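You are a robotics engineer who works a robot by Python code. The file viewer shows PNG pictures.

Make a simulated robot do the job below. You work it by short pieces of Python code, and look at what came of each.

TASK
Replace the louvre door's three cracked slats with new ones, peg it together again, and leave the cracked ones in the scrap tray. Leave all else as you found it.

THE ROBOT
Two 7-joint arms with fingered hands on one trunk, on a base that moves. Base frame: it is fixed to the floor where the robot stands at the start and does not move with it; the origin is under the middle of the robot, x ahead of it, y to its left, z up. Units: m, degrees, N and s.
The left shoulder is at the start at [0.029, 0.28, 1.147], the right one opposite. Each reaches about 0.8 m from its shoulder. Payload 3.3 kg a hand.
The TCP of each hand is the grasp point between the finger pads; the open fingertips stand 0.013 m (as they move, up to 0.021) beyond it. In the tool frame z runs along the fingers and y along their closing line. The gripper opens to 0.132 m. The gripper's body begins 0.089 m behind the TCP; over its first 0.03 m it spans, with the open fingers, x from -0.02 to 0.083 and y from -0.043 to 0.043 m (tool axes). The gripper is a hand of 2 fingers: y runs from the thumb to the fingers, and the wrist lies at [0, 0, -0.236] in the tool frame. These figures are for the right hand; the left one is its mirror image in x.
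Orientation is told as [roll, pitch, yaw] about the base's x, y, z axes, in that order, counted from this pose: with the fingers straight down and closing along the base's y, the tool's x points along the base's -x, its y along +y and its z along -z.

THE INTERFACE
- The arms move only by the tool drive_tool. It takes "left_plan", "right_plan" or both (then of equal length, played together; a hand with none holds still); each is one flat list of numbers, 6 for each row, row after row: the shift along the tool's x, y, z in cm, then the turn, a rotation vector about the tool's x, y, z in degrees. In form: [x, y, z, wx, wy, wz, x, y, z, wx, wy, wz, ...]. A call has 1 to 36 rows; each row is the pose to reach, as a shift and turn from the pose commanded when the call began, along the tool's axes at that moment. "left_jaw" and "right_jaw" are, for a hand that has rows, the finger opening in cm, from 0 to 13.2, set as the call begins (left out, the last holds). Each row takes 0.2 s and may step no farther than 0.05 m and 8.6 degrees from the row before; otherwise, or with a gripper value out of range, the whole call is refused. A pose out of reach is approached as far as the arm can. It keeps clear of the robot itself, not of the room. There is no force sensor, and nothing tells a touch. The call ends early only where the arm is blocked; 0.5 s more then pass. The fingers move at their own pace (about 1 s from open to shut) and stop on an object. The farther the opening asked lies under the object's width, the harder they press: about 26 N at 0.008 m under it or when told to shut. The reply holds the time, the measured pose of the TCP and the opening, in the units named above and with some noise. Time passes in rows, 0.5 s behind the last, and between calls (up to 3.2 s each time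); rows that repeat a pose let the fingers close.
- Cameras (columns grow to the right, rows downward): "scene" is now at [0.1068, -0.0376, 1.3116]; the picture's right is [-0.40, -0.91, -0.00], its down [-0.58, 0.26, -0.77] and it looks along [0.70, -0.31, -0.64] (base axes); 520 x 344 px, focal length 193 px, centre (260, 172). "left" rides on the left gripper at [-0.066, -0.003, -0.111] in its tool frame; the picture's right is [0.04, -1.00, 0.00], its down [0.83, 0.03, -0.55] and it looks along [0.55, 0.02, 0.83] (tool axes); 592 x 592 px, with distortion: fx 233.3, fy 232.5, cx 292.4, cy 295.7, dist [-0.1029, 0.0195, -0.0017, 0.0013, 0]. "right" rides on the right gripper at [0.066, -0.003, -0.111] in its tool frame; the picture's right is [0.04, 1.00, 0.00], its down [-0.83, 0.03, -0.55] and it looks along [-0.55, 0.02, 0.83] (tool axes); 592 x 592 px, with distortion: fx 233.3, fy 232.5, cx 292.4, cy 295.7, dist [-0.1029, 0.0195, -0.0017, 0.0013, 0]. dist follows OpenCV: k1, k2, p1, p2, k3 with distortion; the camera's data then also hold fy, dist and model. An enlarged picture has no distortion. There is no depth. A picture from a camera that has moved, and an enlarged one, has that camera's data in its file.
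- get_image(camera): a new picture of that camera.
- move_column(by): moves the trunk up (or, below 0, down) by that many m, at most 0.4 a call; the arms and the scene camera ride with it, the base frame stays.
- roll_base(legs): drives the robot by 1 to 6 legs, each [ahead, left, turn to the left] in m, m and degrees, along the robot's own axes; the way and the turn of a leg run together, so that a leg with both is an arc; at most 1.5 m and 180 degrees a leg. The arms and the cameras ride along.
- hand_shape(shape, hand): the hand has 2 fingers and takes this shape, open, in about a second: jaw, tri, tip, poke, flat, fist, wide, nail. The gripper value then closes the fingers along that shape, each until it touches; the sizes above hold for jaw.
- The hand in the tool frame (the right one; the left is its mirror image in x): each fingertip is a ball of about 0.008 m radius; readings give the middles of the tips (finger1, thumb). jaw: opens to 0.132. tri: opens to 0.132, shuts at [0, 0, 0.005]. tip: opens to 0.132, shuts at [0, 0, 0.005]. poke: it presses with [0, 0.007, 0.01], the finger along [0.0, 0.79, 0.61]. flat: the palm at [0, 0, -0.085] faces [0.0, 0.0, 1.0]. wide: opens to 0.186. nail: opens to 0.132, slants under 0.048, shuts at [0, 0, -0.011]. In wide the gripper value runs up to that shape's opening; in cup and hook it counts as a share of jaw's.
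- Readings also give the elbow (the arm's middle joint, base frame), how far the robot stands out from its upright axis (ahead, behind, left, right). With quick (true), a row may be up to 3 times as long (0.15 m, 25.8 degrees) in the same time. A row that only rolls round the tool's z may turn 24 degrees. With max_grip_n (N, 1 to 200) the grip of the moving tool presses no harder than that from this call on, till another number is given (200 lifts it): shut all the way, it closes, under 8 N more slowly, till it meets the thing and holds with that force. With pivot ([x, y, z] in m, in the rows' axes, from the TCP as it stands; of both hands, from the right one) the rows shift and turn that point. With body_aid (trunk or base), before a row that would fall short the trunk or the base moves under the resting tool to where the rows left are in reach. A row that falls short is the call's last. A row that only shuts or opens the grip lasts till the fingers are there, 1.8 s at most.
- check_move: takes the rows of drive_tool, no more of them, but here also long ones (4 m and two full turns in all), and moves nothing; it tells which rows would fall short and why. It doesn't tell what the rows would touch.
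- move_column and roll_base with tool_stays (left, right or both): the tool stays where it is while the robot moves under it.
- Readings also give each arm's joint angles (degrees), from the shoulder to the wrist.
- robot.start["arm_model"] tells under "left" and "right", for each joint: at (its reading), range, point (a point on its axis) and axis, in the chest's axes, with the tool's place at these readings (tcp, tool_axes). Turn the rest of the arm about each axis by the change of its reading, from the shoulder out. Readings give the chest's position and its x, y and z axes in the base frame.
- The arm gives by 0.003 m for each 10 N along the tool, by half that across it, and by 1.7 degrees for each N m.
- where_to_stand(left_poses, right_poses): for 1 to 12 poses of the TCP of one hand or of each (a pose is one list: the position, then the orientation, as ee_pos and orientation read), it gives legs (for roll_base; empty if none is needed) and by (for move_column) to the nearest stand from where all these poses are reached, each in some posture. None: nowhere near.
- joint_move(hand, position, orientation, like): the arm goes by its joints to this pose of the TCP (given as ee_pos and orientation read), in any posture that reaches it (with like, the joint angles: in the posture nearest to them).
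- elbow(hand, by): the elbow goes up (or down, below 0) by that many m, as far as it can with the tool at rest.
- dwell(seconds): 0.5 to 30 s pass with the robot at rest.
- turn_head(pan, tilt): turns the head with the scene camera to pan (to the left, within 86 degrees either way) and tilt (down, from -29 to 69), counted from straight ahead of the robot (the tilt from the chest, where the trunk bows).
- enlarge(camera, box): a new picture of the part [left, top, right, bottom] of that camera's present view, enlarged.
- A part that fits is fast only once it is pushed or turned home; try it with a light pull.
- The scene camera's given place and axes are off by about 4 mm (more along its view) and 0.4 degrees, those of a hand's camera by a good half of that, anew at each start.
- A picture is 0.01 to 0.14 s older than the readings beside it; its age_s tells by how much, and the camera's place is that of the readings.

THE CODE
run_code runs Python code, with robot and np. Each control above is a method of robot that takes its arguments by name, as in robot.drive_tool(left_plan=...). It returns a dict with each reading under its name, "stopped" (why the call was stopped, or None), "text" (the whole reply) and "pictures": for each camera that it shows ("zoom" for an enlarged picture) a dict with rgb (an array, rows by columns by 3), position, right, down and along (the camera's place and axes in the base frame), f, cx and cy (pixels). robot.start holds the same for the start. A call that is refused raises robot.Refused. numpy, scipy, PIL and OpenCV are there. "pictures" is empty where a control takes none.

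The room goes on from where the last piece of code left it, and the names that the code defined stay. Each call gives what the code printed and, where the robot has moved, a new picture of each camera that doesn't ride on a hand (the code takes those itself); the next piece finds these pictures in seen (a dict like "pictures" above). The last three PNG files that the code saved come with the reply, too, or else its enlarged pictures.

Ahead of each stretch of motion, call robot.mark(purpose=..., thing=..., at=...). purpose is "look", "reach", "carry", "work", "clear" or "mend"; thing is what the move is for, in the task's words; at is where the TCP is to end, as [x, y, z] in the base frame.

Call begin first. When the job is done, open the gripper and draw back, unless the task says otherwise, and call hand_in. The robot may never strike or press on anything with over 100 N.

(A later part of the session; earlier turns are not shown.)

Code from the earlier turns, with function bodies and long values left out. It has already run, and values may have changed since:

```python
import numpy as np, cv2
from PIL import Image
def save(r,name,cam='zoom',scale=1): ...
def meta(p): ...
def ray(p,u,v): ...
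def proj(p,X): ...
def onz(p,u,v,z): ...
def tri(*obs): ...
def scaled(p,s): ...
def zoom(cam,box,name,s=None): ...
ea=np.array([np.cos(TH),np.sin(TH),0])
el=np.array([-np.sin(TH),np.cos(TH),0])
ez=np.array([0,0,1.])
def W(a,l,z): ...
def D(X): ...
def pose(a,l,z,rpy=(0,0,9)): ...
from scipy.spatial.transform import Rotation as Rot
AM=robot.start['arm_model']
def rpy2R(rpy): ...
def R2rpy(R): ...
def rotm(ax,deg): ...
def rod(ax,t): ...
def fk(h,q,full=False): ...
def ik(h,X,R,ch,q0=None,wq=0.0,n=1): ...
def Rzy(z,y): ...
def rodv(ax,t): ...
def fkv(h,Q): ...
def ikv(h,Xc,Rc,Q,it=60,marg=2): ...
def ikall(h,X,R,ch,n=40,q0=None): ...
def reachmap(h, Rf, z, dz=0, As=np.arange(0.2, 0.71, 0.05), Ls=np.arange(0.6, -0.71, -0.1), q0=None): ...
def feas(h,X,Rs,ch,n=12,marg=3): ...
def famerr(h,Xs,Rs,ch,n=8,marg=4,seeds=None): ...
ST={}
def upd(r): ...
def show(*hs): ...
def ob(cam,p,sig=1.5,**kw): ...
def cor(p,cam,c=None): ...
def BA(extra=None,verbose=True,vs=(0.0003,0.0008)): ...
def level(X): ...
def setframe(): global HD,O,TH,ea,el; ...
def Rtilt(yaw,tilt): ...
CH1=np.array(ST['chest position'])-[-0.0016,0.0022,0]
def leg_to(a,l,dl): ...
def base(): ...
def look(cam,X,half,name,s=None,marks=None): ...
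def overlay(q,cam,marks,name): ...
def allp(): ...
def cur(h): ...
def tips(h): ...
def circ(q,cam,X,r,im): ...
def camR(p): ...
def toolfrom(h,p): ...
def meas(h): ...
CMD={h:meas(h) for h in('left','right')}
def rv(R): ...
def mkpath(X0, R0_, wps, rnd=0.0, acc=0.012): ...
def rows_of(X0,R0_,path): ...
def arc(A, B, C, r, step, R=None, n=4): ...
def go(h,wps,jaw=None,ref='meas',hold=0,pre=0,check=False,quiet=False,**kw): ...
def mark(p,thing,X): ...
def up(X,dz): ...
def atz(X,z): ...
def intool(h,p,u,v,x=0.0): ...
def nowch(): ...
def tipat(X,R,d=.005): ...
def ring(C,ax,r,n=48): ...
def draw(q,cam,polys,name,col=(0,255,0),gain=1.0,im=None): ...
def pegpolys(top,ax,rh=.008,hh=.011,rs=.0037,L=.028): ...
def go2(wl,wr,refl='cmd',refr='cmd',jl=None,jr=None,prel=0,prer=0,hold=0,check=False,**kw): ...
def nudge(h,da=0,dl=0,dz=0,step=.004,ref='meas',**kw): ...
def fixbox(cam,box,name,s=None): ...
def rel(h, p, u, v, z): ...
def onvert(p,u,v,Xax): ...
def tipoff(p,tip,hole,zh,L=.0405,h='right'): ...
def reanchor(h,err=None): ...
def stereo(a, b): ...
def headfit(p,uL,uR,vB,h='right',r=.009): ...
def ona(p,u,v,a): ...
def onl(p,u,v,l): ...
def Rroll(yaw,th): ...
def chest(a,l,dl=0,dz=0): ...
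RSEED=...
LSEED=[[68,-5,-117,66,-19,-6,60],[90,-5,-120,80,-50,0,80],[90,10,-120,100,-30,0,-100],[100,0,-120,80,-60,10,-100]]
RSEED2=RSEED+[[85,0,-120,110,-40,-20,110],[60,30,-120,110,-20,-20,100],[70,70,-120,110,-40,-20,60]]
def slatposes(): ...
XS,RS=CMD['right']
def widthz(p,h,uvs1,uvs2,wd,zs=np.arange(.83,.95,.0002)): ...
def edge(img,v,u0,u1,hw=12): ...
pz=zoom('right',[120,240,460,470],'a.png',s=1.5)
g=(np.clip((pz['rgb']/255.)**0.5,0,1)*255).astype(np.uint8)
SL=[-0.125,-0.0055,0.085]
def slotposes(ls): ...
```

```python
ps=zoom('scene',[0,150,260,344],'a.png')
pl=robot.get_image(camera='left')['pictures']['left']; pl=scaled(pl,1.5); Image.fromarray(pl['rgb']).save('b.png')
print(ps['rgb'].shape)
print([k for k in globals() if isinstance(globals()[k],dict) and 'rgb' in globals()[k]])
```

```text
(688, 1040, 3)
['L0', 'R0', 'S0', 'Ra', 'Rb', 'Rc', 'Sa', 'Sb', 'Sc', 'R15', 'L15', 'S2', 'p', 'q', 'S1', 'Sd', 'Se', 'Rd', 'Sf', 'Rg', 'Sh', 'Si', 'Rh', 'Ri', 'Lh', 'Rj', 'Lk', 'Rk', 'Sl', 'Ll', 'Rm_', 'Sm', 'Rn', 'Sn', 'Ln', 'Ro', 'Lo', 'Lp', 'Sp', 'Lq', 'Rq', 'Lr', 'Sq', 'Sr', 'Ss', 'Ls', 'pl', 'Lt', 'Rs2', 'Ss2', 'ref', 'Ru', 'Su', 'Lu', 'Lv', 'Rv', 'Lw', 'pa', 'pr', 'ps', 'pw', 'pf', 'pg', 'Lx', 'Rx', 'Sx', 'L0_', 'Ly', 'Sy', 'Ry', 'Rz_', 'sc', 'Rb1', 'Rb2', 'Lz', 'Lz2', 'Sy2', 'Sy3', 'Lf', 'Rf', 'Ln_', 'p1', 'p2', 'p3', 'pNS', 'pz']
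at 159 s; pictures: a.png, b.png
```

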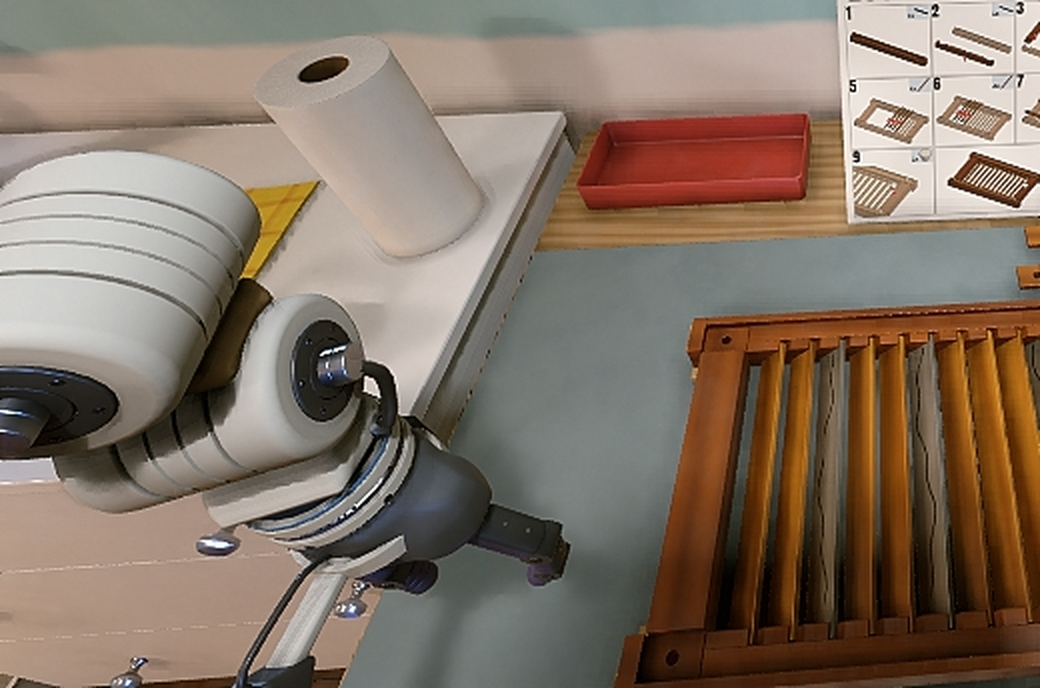

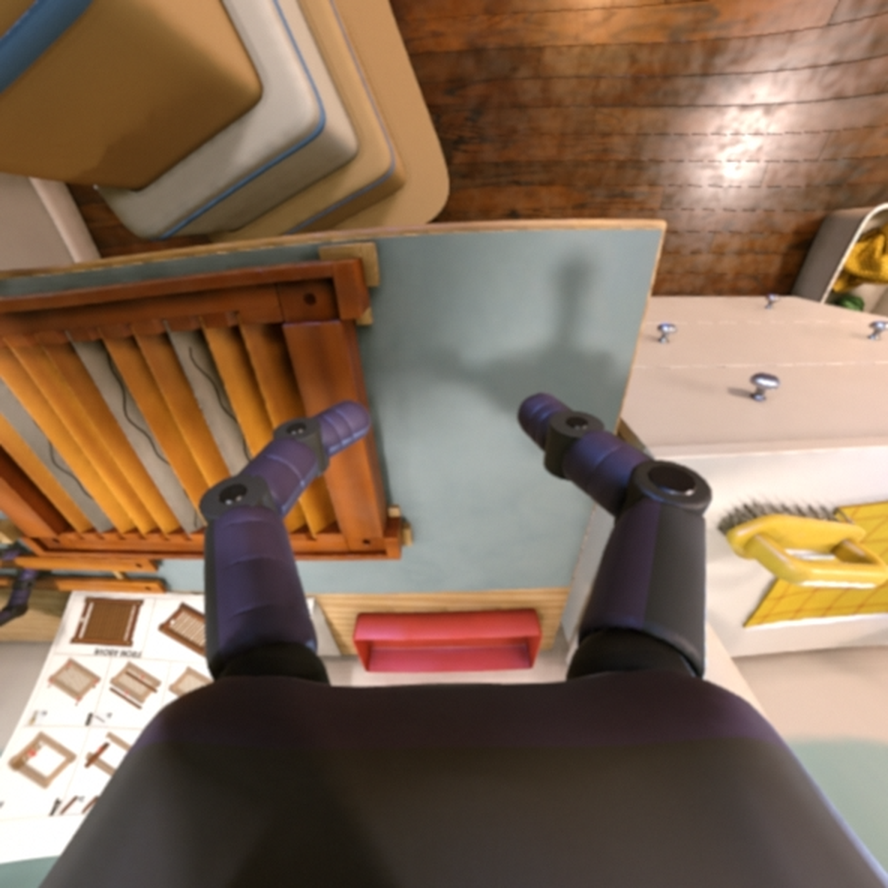

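```python
c=cor(pl,'left')
print('drawer foot',D(onz(c,700,297,0)),D(onz(c,790,296,0)),D(onz(c,700,297,0.08)))
print('knob',D(tri([(c,765,382),(cor(ps,'scene'),216,545)])[0]) if False else '')
print('basket',D(onz(c,830,212,.3)),D(onz(c,795,293,0)))
print('bench corner',D(onz(c,665,222,.83)))
bx,by,bh=ST['robot x, y, heading']
def inbase(X): return rotm(ez,-bh)@(X-[bx,by,0])
for uv in [(447,190),(430,218),(440,150),(395,10),(403,178),(357,150),(260,92)]:
    print(uv,[inbase(onz(c,*uv,z)).round(3)[:2] for z in (.15,.25,.4,.6,.75)])
```

```text
drawer foot [0.0559 1.1072 0.    ] [0.0525 1.4241 0.    ] [0.04   1.0488 0.08  ]
knob 
basket [-0.1768  1.1256  0.3   ] [0.0432 1.4374 0.    ]
bench corner [-0.1632  0.4572  0.83  ]
(447, 190) [array([0.205, 0.234]), array([0.21, 0.23]), array([0.218, 0.223]), array([0.229, 0.215]), array([0.238, 0.208])]
(430, 218) [array([0.242, 0.174]), array([0.244, 0.176]), array([0.246, 0.179]), array([0.25 , 0.182]), array([0.252, 0.185])]
(440, 150) [array([0.126, 0.251]), array([0.139, 0.244]), array([0.16 , 0.235]), array([0.187, 0.223]), array([0.208, 0.214])]
(395, 10) [array([-0.122,  0.261]), array([-0.083,  0.254]), array([-0.024,  0.243]), array([0.055, 0.229]), array([0.114, 0.218])]
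(403, 178) [array([0.141, 0.151]), array([0.153, 0.156]), array([0.171, 0.162]), array([0.196, 0.17 ]), array([0.214, 0.176])]
(357, 150) [array([0.049, 0.081]), array([0.07 , 0.093]), array([0.103, 0.11 ]), array([0.146, 0.133]), array([0.179, 0.15 ])]
(260, 92) [array([-0.134, -0.057]), array([-0.094, -0.031]), array([-0.033,  0.007]), array([0.048, 0.059]), array([0.109, 0.097])]
at 159 s; pictures: none, as the robot has not moved
```

```python
us=(-el+ez)/np.sqrt(2); ns=(el+ez)/np.sqrt(2)
TH=23; RG=Rroll(0,TH)
print(D(O3+RG[:,2]) if 'O3' in globals() else (RG[:,2]@ea,RG[:,2]@el,RG[:,2]@ez), RG[:,1]@el, RG[:,1]@ez)
def slatgrasp(a,le,ze=0.8614,s=-.0076,n=.00145,R=None):
    R=RG if R is None else R
    return W(a,le,ze)+s*us+n*ns-0.0045*R[:,2]
G2=slatgrasp(.036,-.125); PRE2=G2+0.035*us
print(D(G2),D(PRE2))
Xr,_=CMD['right']
w1=[(up(Xr,.025),RS,.012)]
A=atz(Xr,.93); B=W(.05,-.17,.935)
Rmid=Rot.from_matrix(RS)*Rot.from_rotvec(rv(RS.T@RG)*.15); 
w2=[(W(.19,-.32,.915),RS,.03),(W(.17,-.29,.935),Rmid.as_matrix(),.03),(W(.06,-.175,.925),RG,.03),(PRE2,RG,.015)]
r=go('right',w1+w2,ref='cmd',check=True)
```

```text
(np.float64(4.2688770131648445e-18), np.float64(0.39073112848927377), np.float64(-0.9205048534524403)) 0.9205048534524403 0.39073112848927377
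[ 0.036  -0.1204  0.8612] [ 0.036  -0.1451  0.8859]
22 every row is in reach
right fingertips at the last pose, as now bent (base frame): [[0.763, -0.356, 0.89], [0.768, -0.39, 0.876]]
at 159 s; pictures: scene
```

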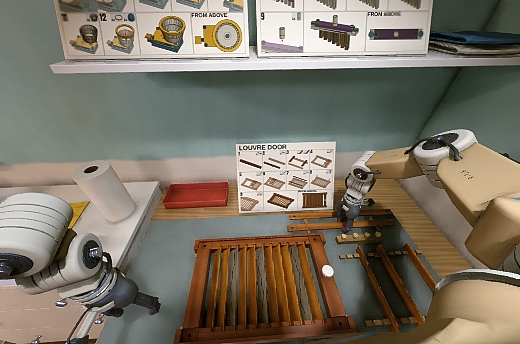

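```python
mark('clear','near cover strip',up(Xr,.025))
r=go('right',w1,ref='cmd',jaw=3.5,pre=2,max_grip_n=200)
mark('reach','cracked slat',G2)
r=go('right',w2,ref='cmd',jaw=0.9,hold=2)
pz=zoom('right',[172,190,412,430],'a.png')
p2=look('scene',G2,35,'b.png')
p3=look('left',G2,30,'c.png')
print(ST['right_fingertips'])
```

```text
right at [ 0.1937 -0.3303  0.873 ] err mm [-2.3 -0.3 -0.5] deg [ 0.09 -0.24 -0.29] grip 0.0343 q [  83   55 -126   68  -49   10  -50] t 160.9
right at [ 0.0353 -0.1455  0.8887] err mm [-0.7 -0.4  2.7] deg [ 0.18  0.24 -0.26] grip 0.0079 q [  66   67 -107  115  -35  -13   56] t 165.4
[[0.0001, 0.0115, 0.0045], [0.0004, -0.0121, 0.005]]
at 165 s; pictures: scene, a.png, b.png, c.png
```

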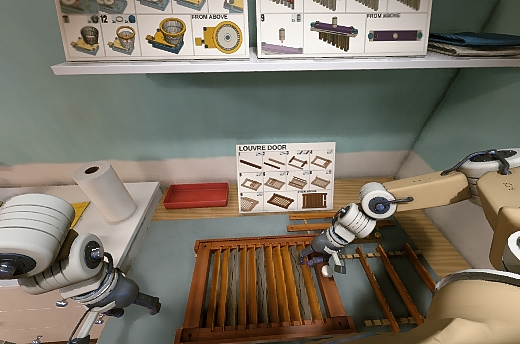

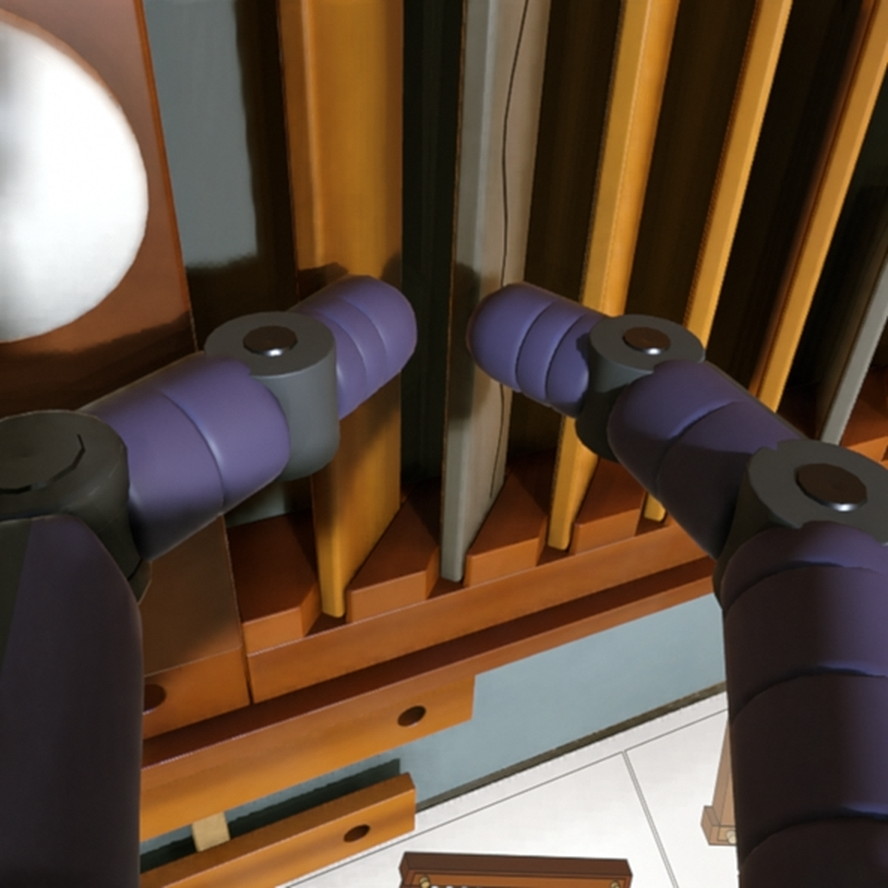

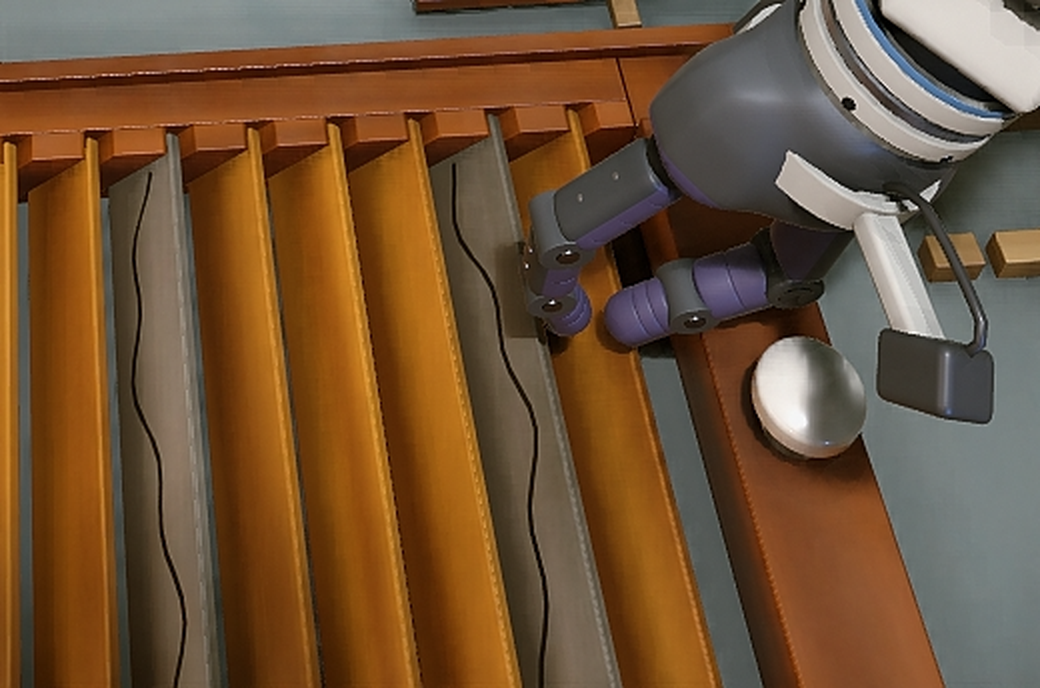

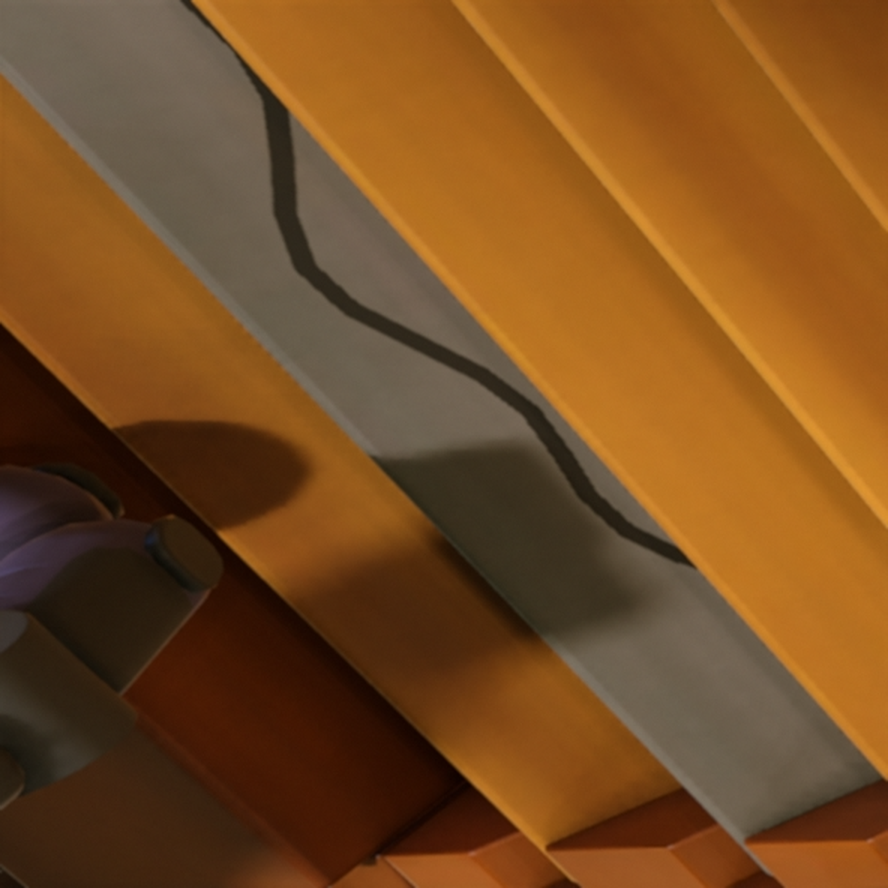

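```python
from PIL import ImageDraw
def slatlines(le,ze,t=.006,w=.034,a0=-.12,a1=.12):
    E=lambda a,s,n: W(a,le,ze)+s*us+n*ns
    return [[E(a0,0,-t/2),E(a1,0,-t/2),E(a1,0,t/2),E(a0,0,t/2)]]
def over(p,cam,polys,name,col=(0,255,0),g=0.7):
    im=Image.fromarray((np.clip((p['rgb']/255.)**g,0,1)*255).astype(np.uint8)); d=ImageDraw.Draw(im); c=cor(p,cam)
    for pl_ in polys:
        pts=[]
        for A,B in zip(pl_[:-1],pl_[1:]):
            pts=[tuple(proj(c,np.array(A)+(np.array(B)-np.array(A))*f)[0]) for f in np.linspace(0,1,40)]
            for i in range(0,39,2): d.line([pts[i],pts[i+1]],fill=col,width=1)
    im.save(name)
polys=sum([slatlines(-.125+.03*k,.8614,a0=-.02) for k in (-1,0,1,2,3)],[])
over(pz,'right',polys,'a.png')
for v in (40,150,250,470,540):
    row=pz['rgb'][v-3:v+4].astype(float).mean(0); gr=np.linalg.norm(row[2:]-row[:-2],axis=1)
    from scipy.signal import find_peaks
    pk,_=find_peaks(gr,height=9,distance=4); print(v,[(int(i+1),int(gr[i])) for i in pk if i>250])
for n,(u,v),x in [('thDIP',(270,341),.0115),('fDIP',(646,340),.0095),('fPIP',(830,486),.0105)]: print(n,intool('right',pz,u,v,x).round(1))
```

```text
40 [(278, 32), (282, 36), (303, 45), (307, 11), (313, 17), (386, 12), (403, 66), (423, 9), (461, 64), (466, 49), (487, 46), (495, 13), (517, 87), (524, 11), (531, 9), (535, 11), (539, 12), (546, 74), (615, 38), (621, 57), (641, 50), (645, 23), (659, 12), (665, 25), (672, 76), (746, 37), (754, 48), (773, 35), (782, 150), (852, 14), (858, 17), (862, 21), (868, 43)]
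150 [(286, 31), (290, 35), (309, 30), (319, 16), (402, 69), (456, 55), (461, 42), (480, 34), (488, 14), (505, 101), (525, 10), (529, 14), (536, 74), (600, 36), (605, 63), (624, 37), (638, 10), (646, 26), (652, 71), (722, 34), (728, 48), (747, 33), (755, 145), (821, 13), (825, 18), (829, 16), (835, 43), (852, 27), (859, 126)]
250 [(256, 44), (297, 32), (315, 29), (324, 16), (386, 12), (402, 46), (452, 50), (456, 46), (474, 27), (506, 91), (515, 10), (520, 12), (526, 70), (585, 39), (590, 65), (608, 32), (613, 14), (620, 16), (629, 24), (634, 74), (699, 34), (705, 53), (722, 30), (730, 141), (790, 16), (795, 18), (799, 17), (804, 45), (821, 22), (827, 133), (876, 9), (885, 22)]
470 [(282, 33), (317, 9), (322, 9), (331, 11), (335, 10), (356, 12), (364, 10), (384, 9), (400, 69), (442, 55), (446, 49), (461, 24), (467, 13), (493, 57), (498, 13), (504, 63), (509, 10), (554, 42), (558, 57), (573, 23), (580, 12), (584, 13), (593, 43), (597, 10), (627, 10), (633, 9), (748, 26), (794, 20), (885, 20)]
540 [(297, 10), (315, 33), (332, 30), (340, 11), (348, 9), (372, 15), (377, 28), (434, 10), (442, 52), (457, 23), (463, 24), (471, 40), (476, 19), (519, 12), (534, 10), (538, 36), (548, 64), (562, 25), (568, 102), (572, 48), (577, 21), (695, 29), (726, 14)]
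thDIP [ 11.5 -21.7 -19.8]
fDIP [  9.5  27.9 -12.7]
fPIP [ 10.5  40.6 -43.5]
at 165 s; pictures: a.png
```

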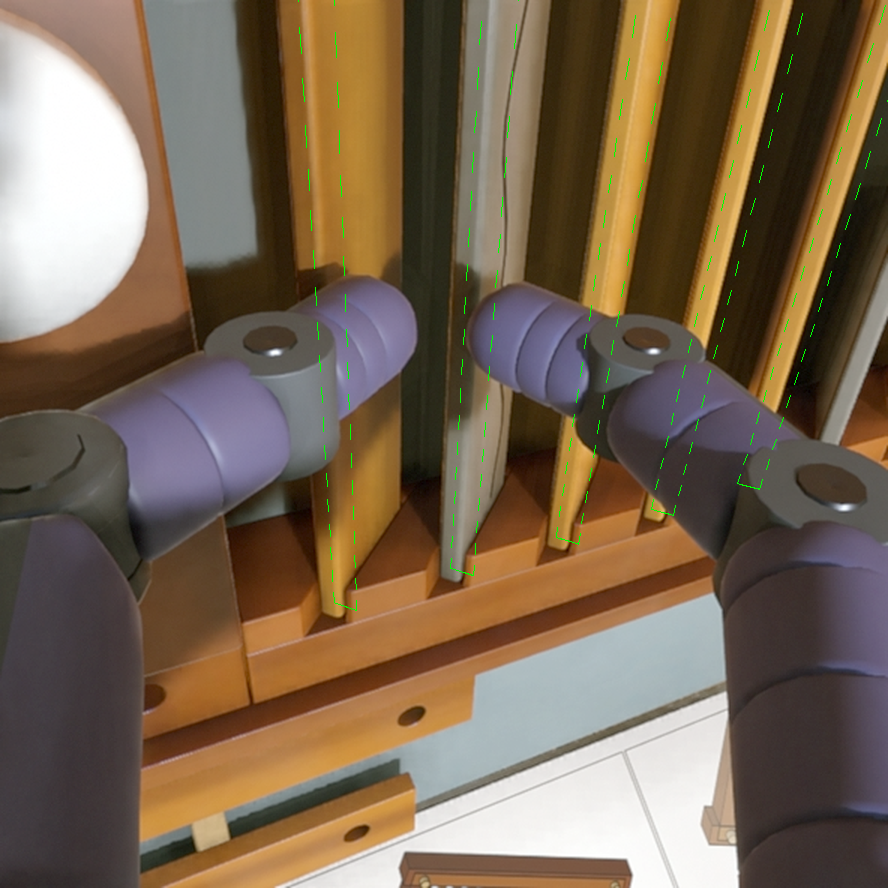

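```python
from scipy.optimize import least_squares
def linedist(c,P0,u,v):
    A,B=proj(c,np.array([P0,P0+0.05*ea])); t=(B-A)/np.linalg.norm(B-A); return (u-A[0])*t[1]-(v-A[1])*t[0]
obs=[(-1,-1,278,40),(-1,-1,286,150),(-1,-1,315,540),(0,-1,461,40),(0,-1,456,150),(0,-1,452,250),(0,-1,442,470),(1,-1,615,40),(1,-1,600,150),(1,-1,585,250),(1,-1,554,470),
     (2,-1,746,40),(2,-1,722,150),(2,-1,699,250),(2,1,782,40),(2,1,755,150),(2,1,730,250),(3,1,859,150),(3,1,827,250)]
c=cor(pz,'right')
def f(x): return [linedist(c,W(0,x[0]+.03*k,x[1])+sg*x[2]/2*ns,u,v) for k,sg,u,v in obs]
s=least_squares(f,[-.125,.8614,.005],x_scale=.001); print(s.x,np.round(s.fun,1))
Xc,Rc=toolfrom('right',pz); print(D(Xc),D(CMD['right'][0]))
pf=zoom('right',[250,325,340,375],'b.png')
pn=look('scene',W(-.115,-.12,.86),28,'c.png')
over(pz,'right',sum([slatlines(s.x[0]+.03*k,s.x[1],t=s.x[2],a0=-.02) for k in (-1,0,1,2,3)],[]),'a.png')
```

```text
[-0.1282  0.8609  0.0062] [-0.2 -0.4 -0.3  0.3  0.1  0.4 -0.2  0.2  0.8 -0.   0.1 -0.7  0.1 -0.2  0.2  0.6  0.5 -0.7 -0.6]
[ 0.0353 -0.1455  0.8887] [ 0.036  -0.1451  0.8859]
at 165 s; pictures: b.png, c.png, a.png
```

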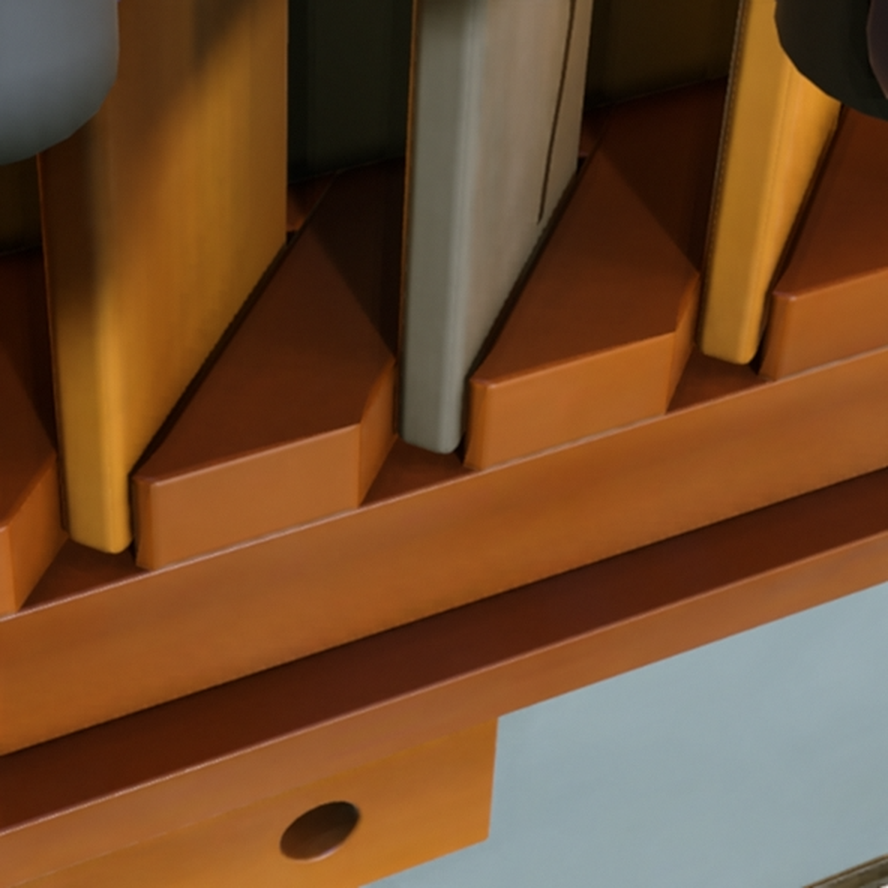

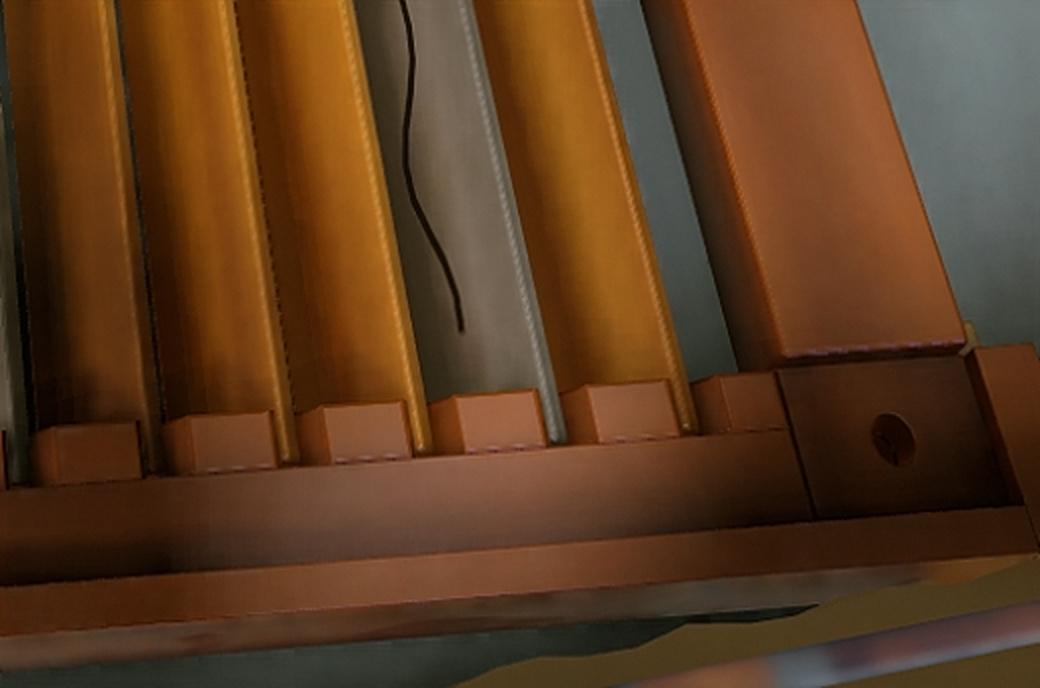

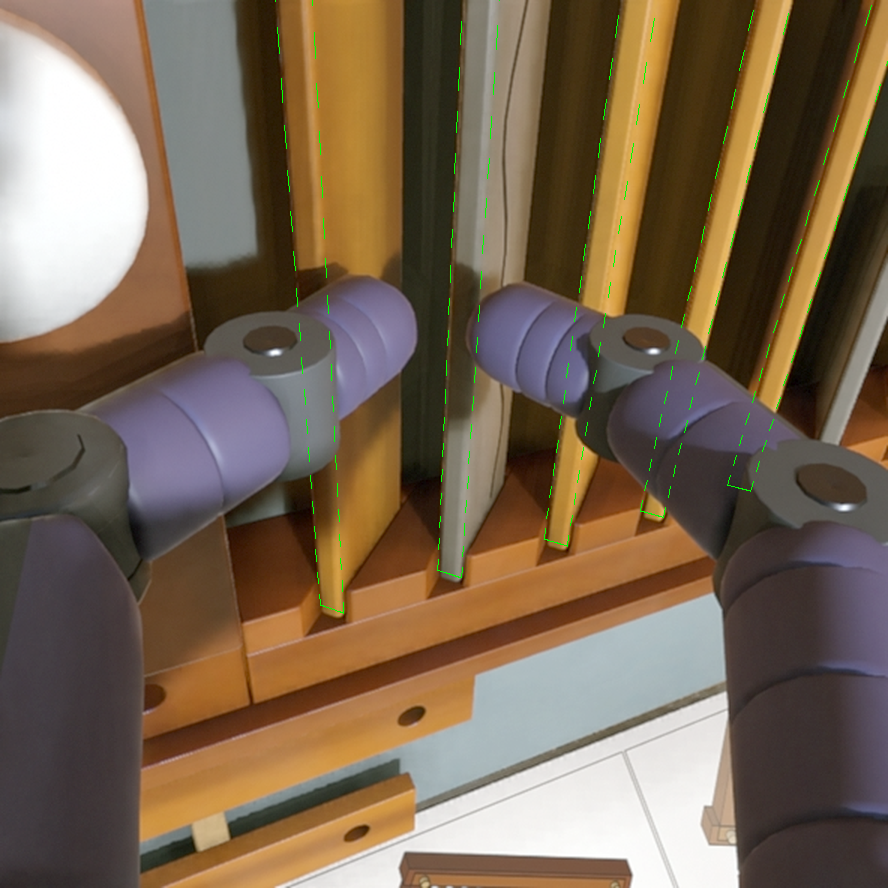

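```python
from scipy.ndimage import map_coordinates, gaussian_filter
def slatfit(p,l0,z0,ks,arange,t=.0062,win=9,cam='right',verbose=True):
    c=cor(p,cam); I=gaussian_filter(p['rgb'].astype(float).sum(2),0.8); x=np.array([l0,z0])
    for it,wn in enumerate((win,4)):
        ob=[]
        for k in ks:
            for a in np.arange(*arange,.004):
                P=W(a,x[0]+.03*k,x[1])-t/2*ns; A,B=proj(c,np.array([P,P+.01*ea])); C=proj(c,P+.001*ns)[0]
                if not(15<A[0]<I.shape[1]-15 and 15<A[1]<I.shape[0]-15): continue
                tt=(B-A)/np.linalg.norm(B-A); nn=np.array([tt[1],-tt[0]]); nn*=np.sign(nn@(C-A))
                o=np.arange(-wn-1,wn+1.01,.5); pr_=map_coordinates(I,[A[1]+nn[1]*o,A[0]+nn[0]*o],order=1); g=pr_[4:]-pr_[:-4]; oo=o[2:-2]
                if g.max()<25: continue
                pk,_=find_peaks(g,height=g.max()*.4)
                if len(pk)==0: continue
                i=pk[0]; ob.append((k,*(A+nn*oo[i])))
        fn=lambda y:[linedist(c,W(0,y[0]+.03*k,y[1])-t/2*ns,u,v) for k,u,v in ob]
        s=least_squares(fn,x,x_scale=.001,loss='cauchy',f_scale=1.0); x=s.x
    if verbose: print('fit',x.round(5),'n',[(k,sum(1 for o,f_ in zip(ob,s.fun) if o[0]==k and abs(f_)<1.5)) for k in ks],'med',np.median(np.abs(s.fun)).round(2))
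    return x
x=slatfit(pz,-.1282,.8609,(-1,0,1,2),(-.02,.11))
def aimslat(p,x,a,pp=0,dn=0,s=-.0084):
    Xc,Rc=toolfrom('right',p); G=slatgrasp(a,x[0],x[1],s=s)+pp*us+dn*ns
    d=G-Xc; d-=ea*(d@ea); T=CMD['right'][0]+d; T=T+ea*(a-D(T)[0]); return T
T=aimslat(pz,x,.036,.014,.0025); print(D(T))
r=go('right',[(T,RG,.008)],ref='cmd',hold=1)
pz=zoom('right',[172,190,412,430],'a.png')
x=slatfit(pz,x[0],x[1],(-1,0,1,2),(-.02,.11))
Xc,_=toolfrom('right',pz); d=Xc-slatgrasp(.036,*x,s=-.0084); print('p,n',d@us*1e3,d@ns*1e3)
over(pz,'right',sum([slatlines(x[0]+.03*k,x[1],t=.0062,a0=-.02) for k in (-1,0,1,2,3)],[]),'a.png')
p2=look('scene',G2,28,'b.png')
```

```text
fit [-0.1282  0.8609] n [(-1, 16), (0, 27), (1, 20), (2, 17)] med 0.47
[ 0.036  -0.1308  0.8691]
right at [ 0.0337 -0.1304  0.871 ] err mm [-2.3  0.4  1.9] deg [ 0.04  0.23 -0.15] grip 0.0079 q [  63   62 -107  112  -33  -14   56] t 166.5
fit [-0.1281  0.8604] n [(-1, 17), (0, 27), (1, 23), (2, 18)] med 0.49
p,n 13.331252971814411 2.7473112339983814
at 167 s; pictures: scene, a.png, b.png
```

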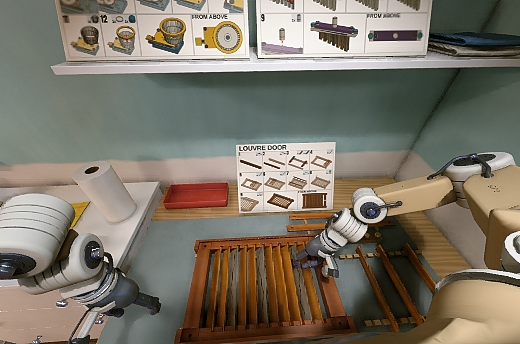

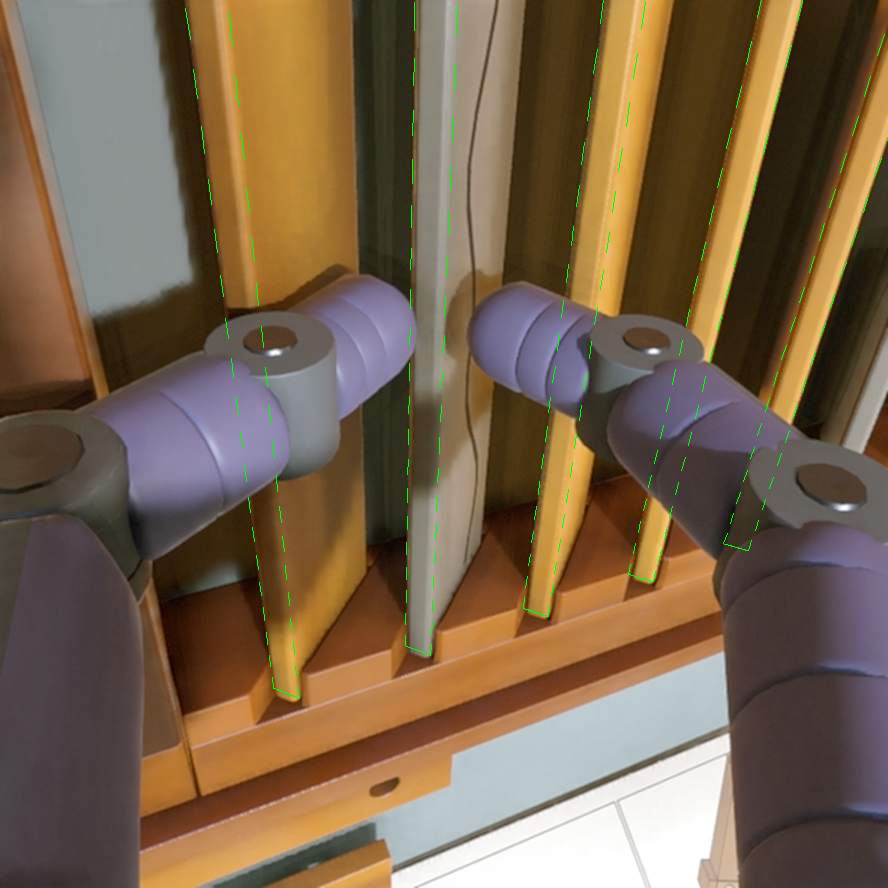

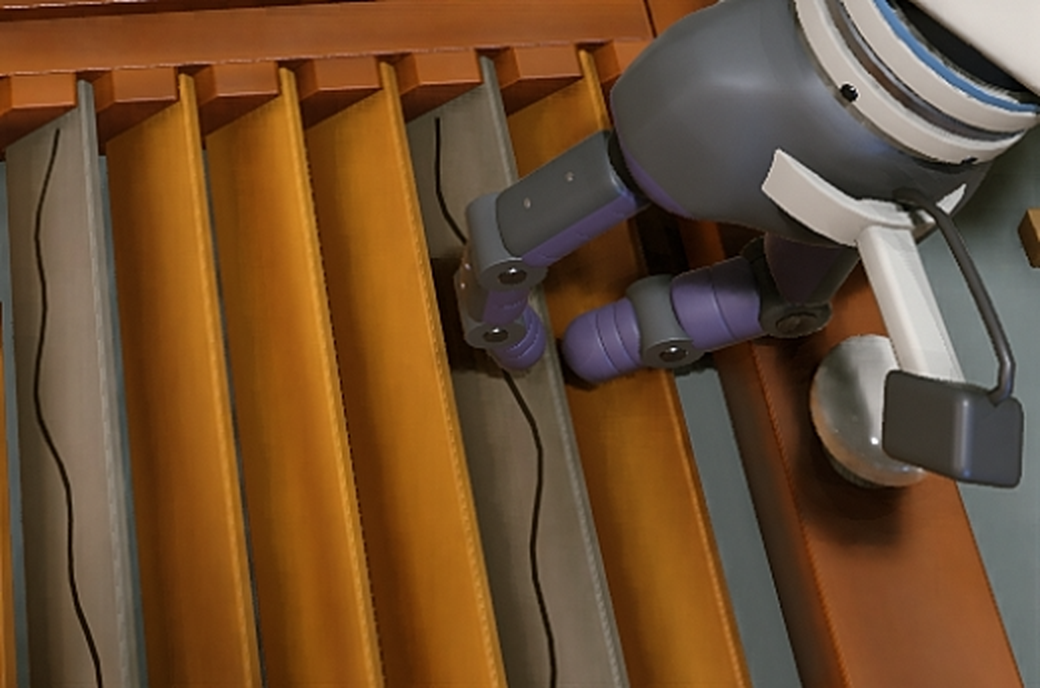

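```python
T1=aimslat(pz,x,.036,.009,.0003); T2=aimslat(pz,x,.036,0,0)
r=go('right',[(T1,RG,.003),(T2,RG,.003)],ref='cmd',hold=1)
print(ST['right_fingertips'])
pz=zoom('right',[172,190,412,430],'a.png')
x2=slatfit(pz,x[0],x[1],(-1,1,2),(-.02,.11))
Xc,_=toolfrom('right',pz); d=Xc-slatgrasp(.036,*x2,s=-.0084); print('p,n',d@us*1e3,d@ns*1e3)
over(pz,'right',sum([slatlines(x2[0]+.03*k,x2[1],t=.0062,a0=-.02) for k in (-1,0,1,2,3)],[]),'a.png')
p2=look('scene',G2,28,'b.png')
p3=look('left',G2,25,'c.png')
```

```text
right at [ 0.0345 -0.1253  0.8662] err mm [-1.5 -2.   8.5] deg [-0.82 -0.01 -0.29] grip 0.0095 q [  63   60 -107  111  -34  -15   58] t 168.0
[[0.0001, 0.0115, 0.0045], [-0.0002, -0.013, 0.0038]]
fit [-0.1271  0.8602] n [(-1, 17), (1, 24), (2, 17)] med 0.54
p,n 7.191688604637964 2.355220627691702
at 168 s; pictures: scene, a.png, b.png, c.png
```

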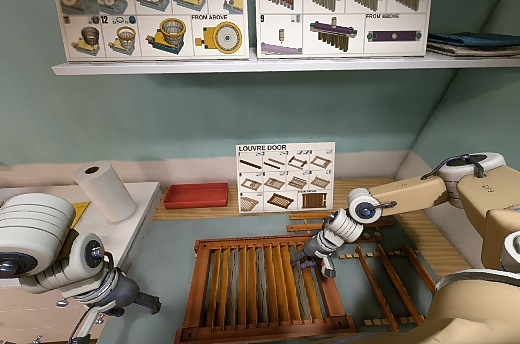

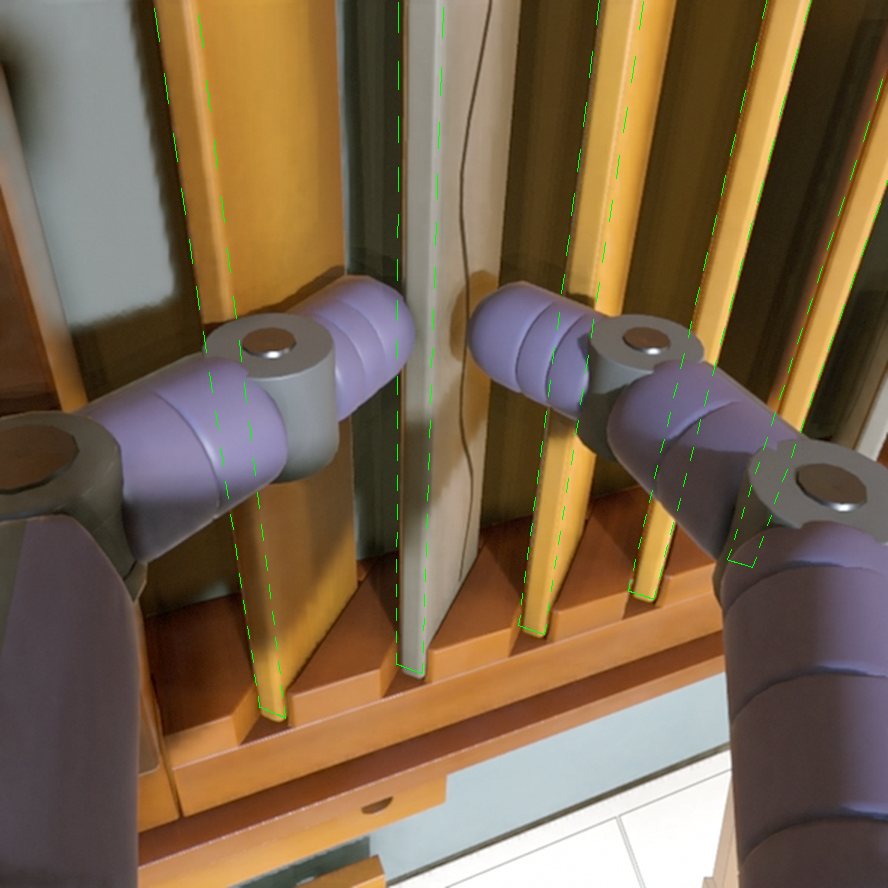

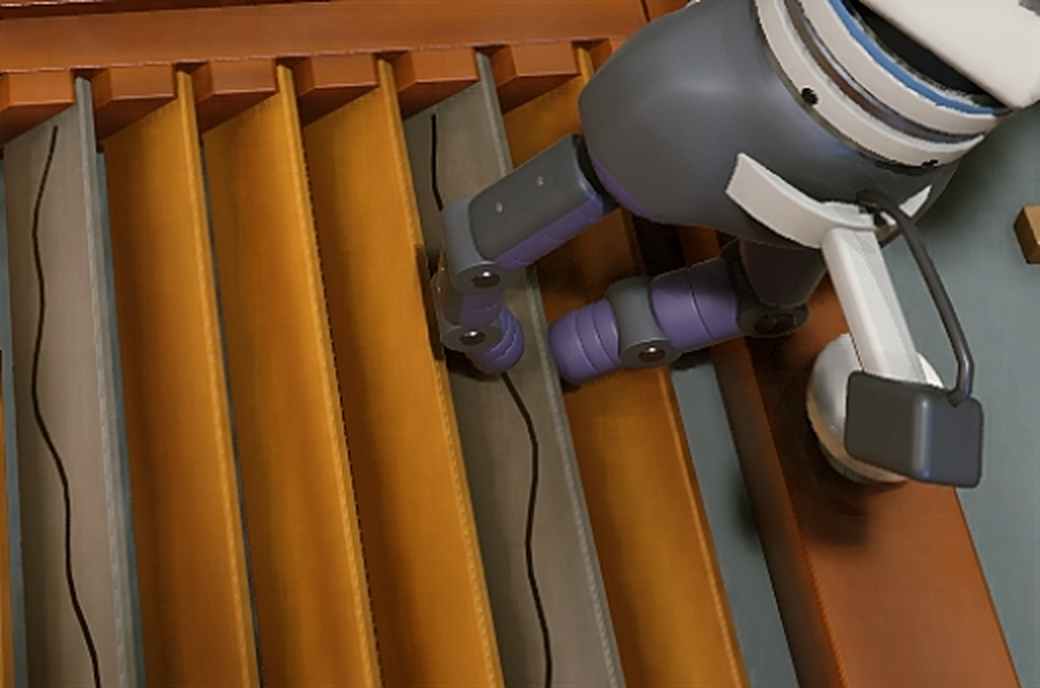

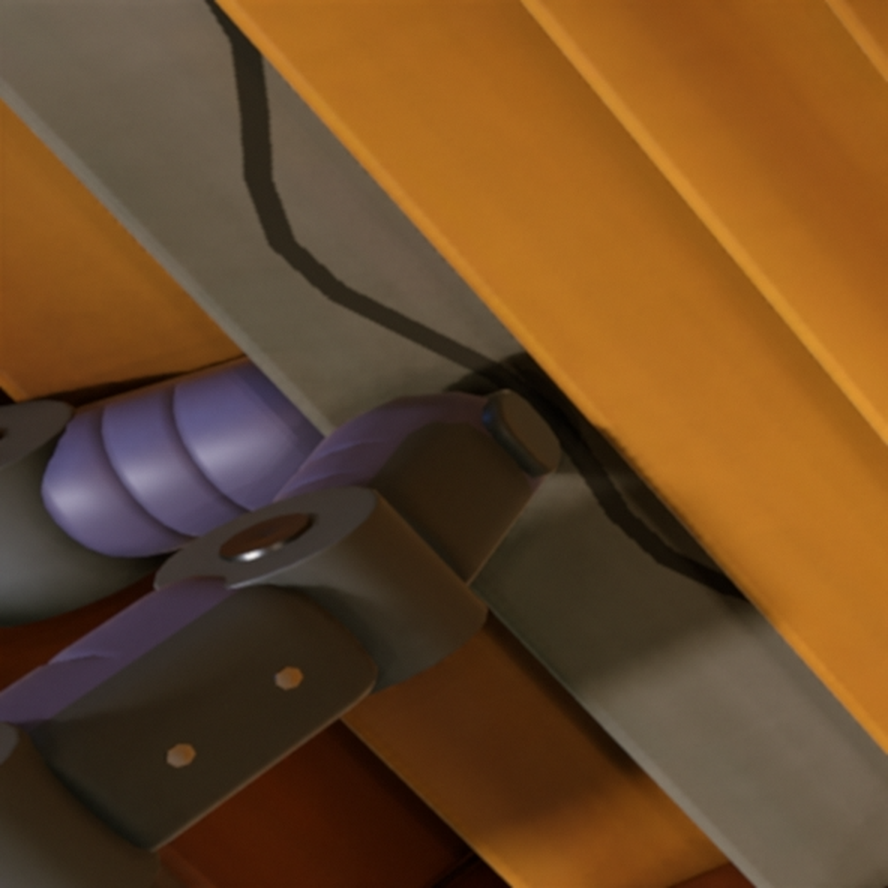

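```python
print(intool('right',pz,415,335,0),intool('right',pz,468,335,0))
q=zoom('right',[240,250,320,330],'a.png')
g=(np.clip((q['rgb']/255.)**0.6,0,1)*255).astype(np.uint8); Image.fromarray(g).save('a.png')
Xt_=meas('right'); tb=Xt_[0]+Xt_[1]@[0,-.0125,.0045]
q2=look('scene',tb,14,'b.png')
# own thumb of the left hand and finger
q3=zoom('left',[320,240,420,340],'c.png')
```

```text
[ 0.     -3.8829  2.7308] [0.     4.4969 3.3245]
at 168 s; pictures: a.png, b.png, c.png
```

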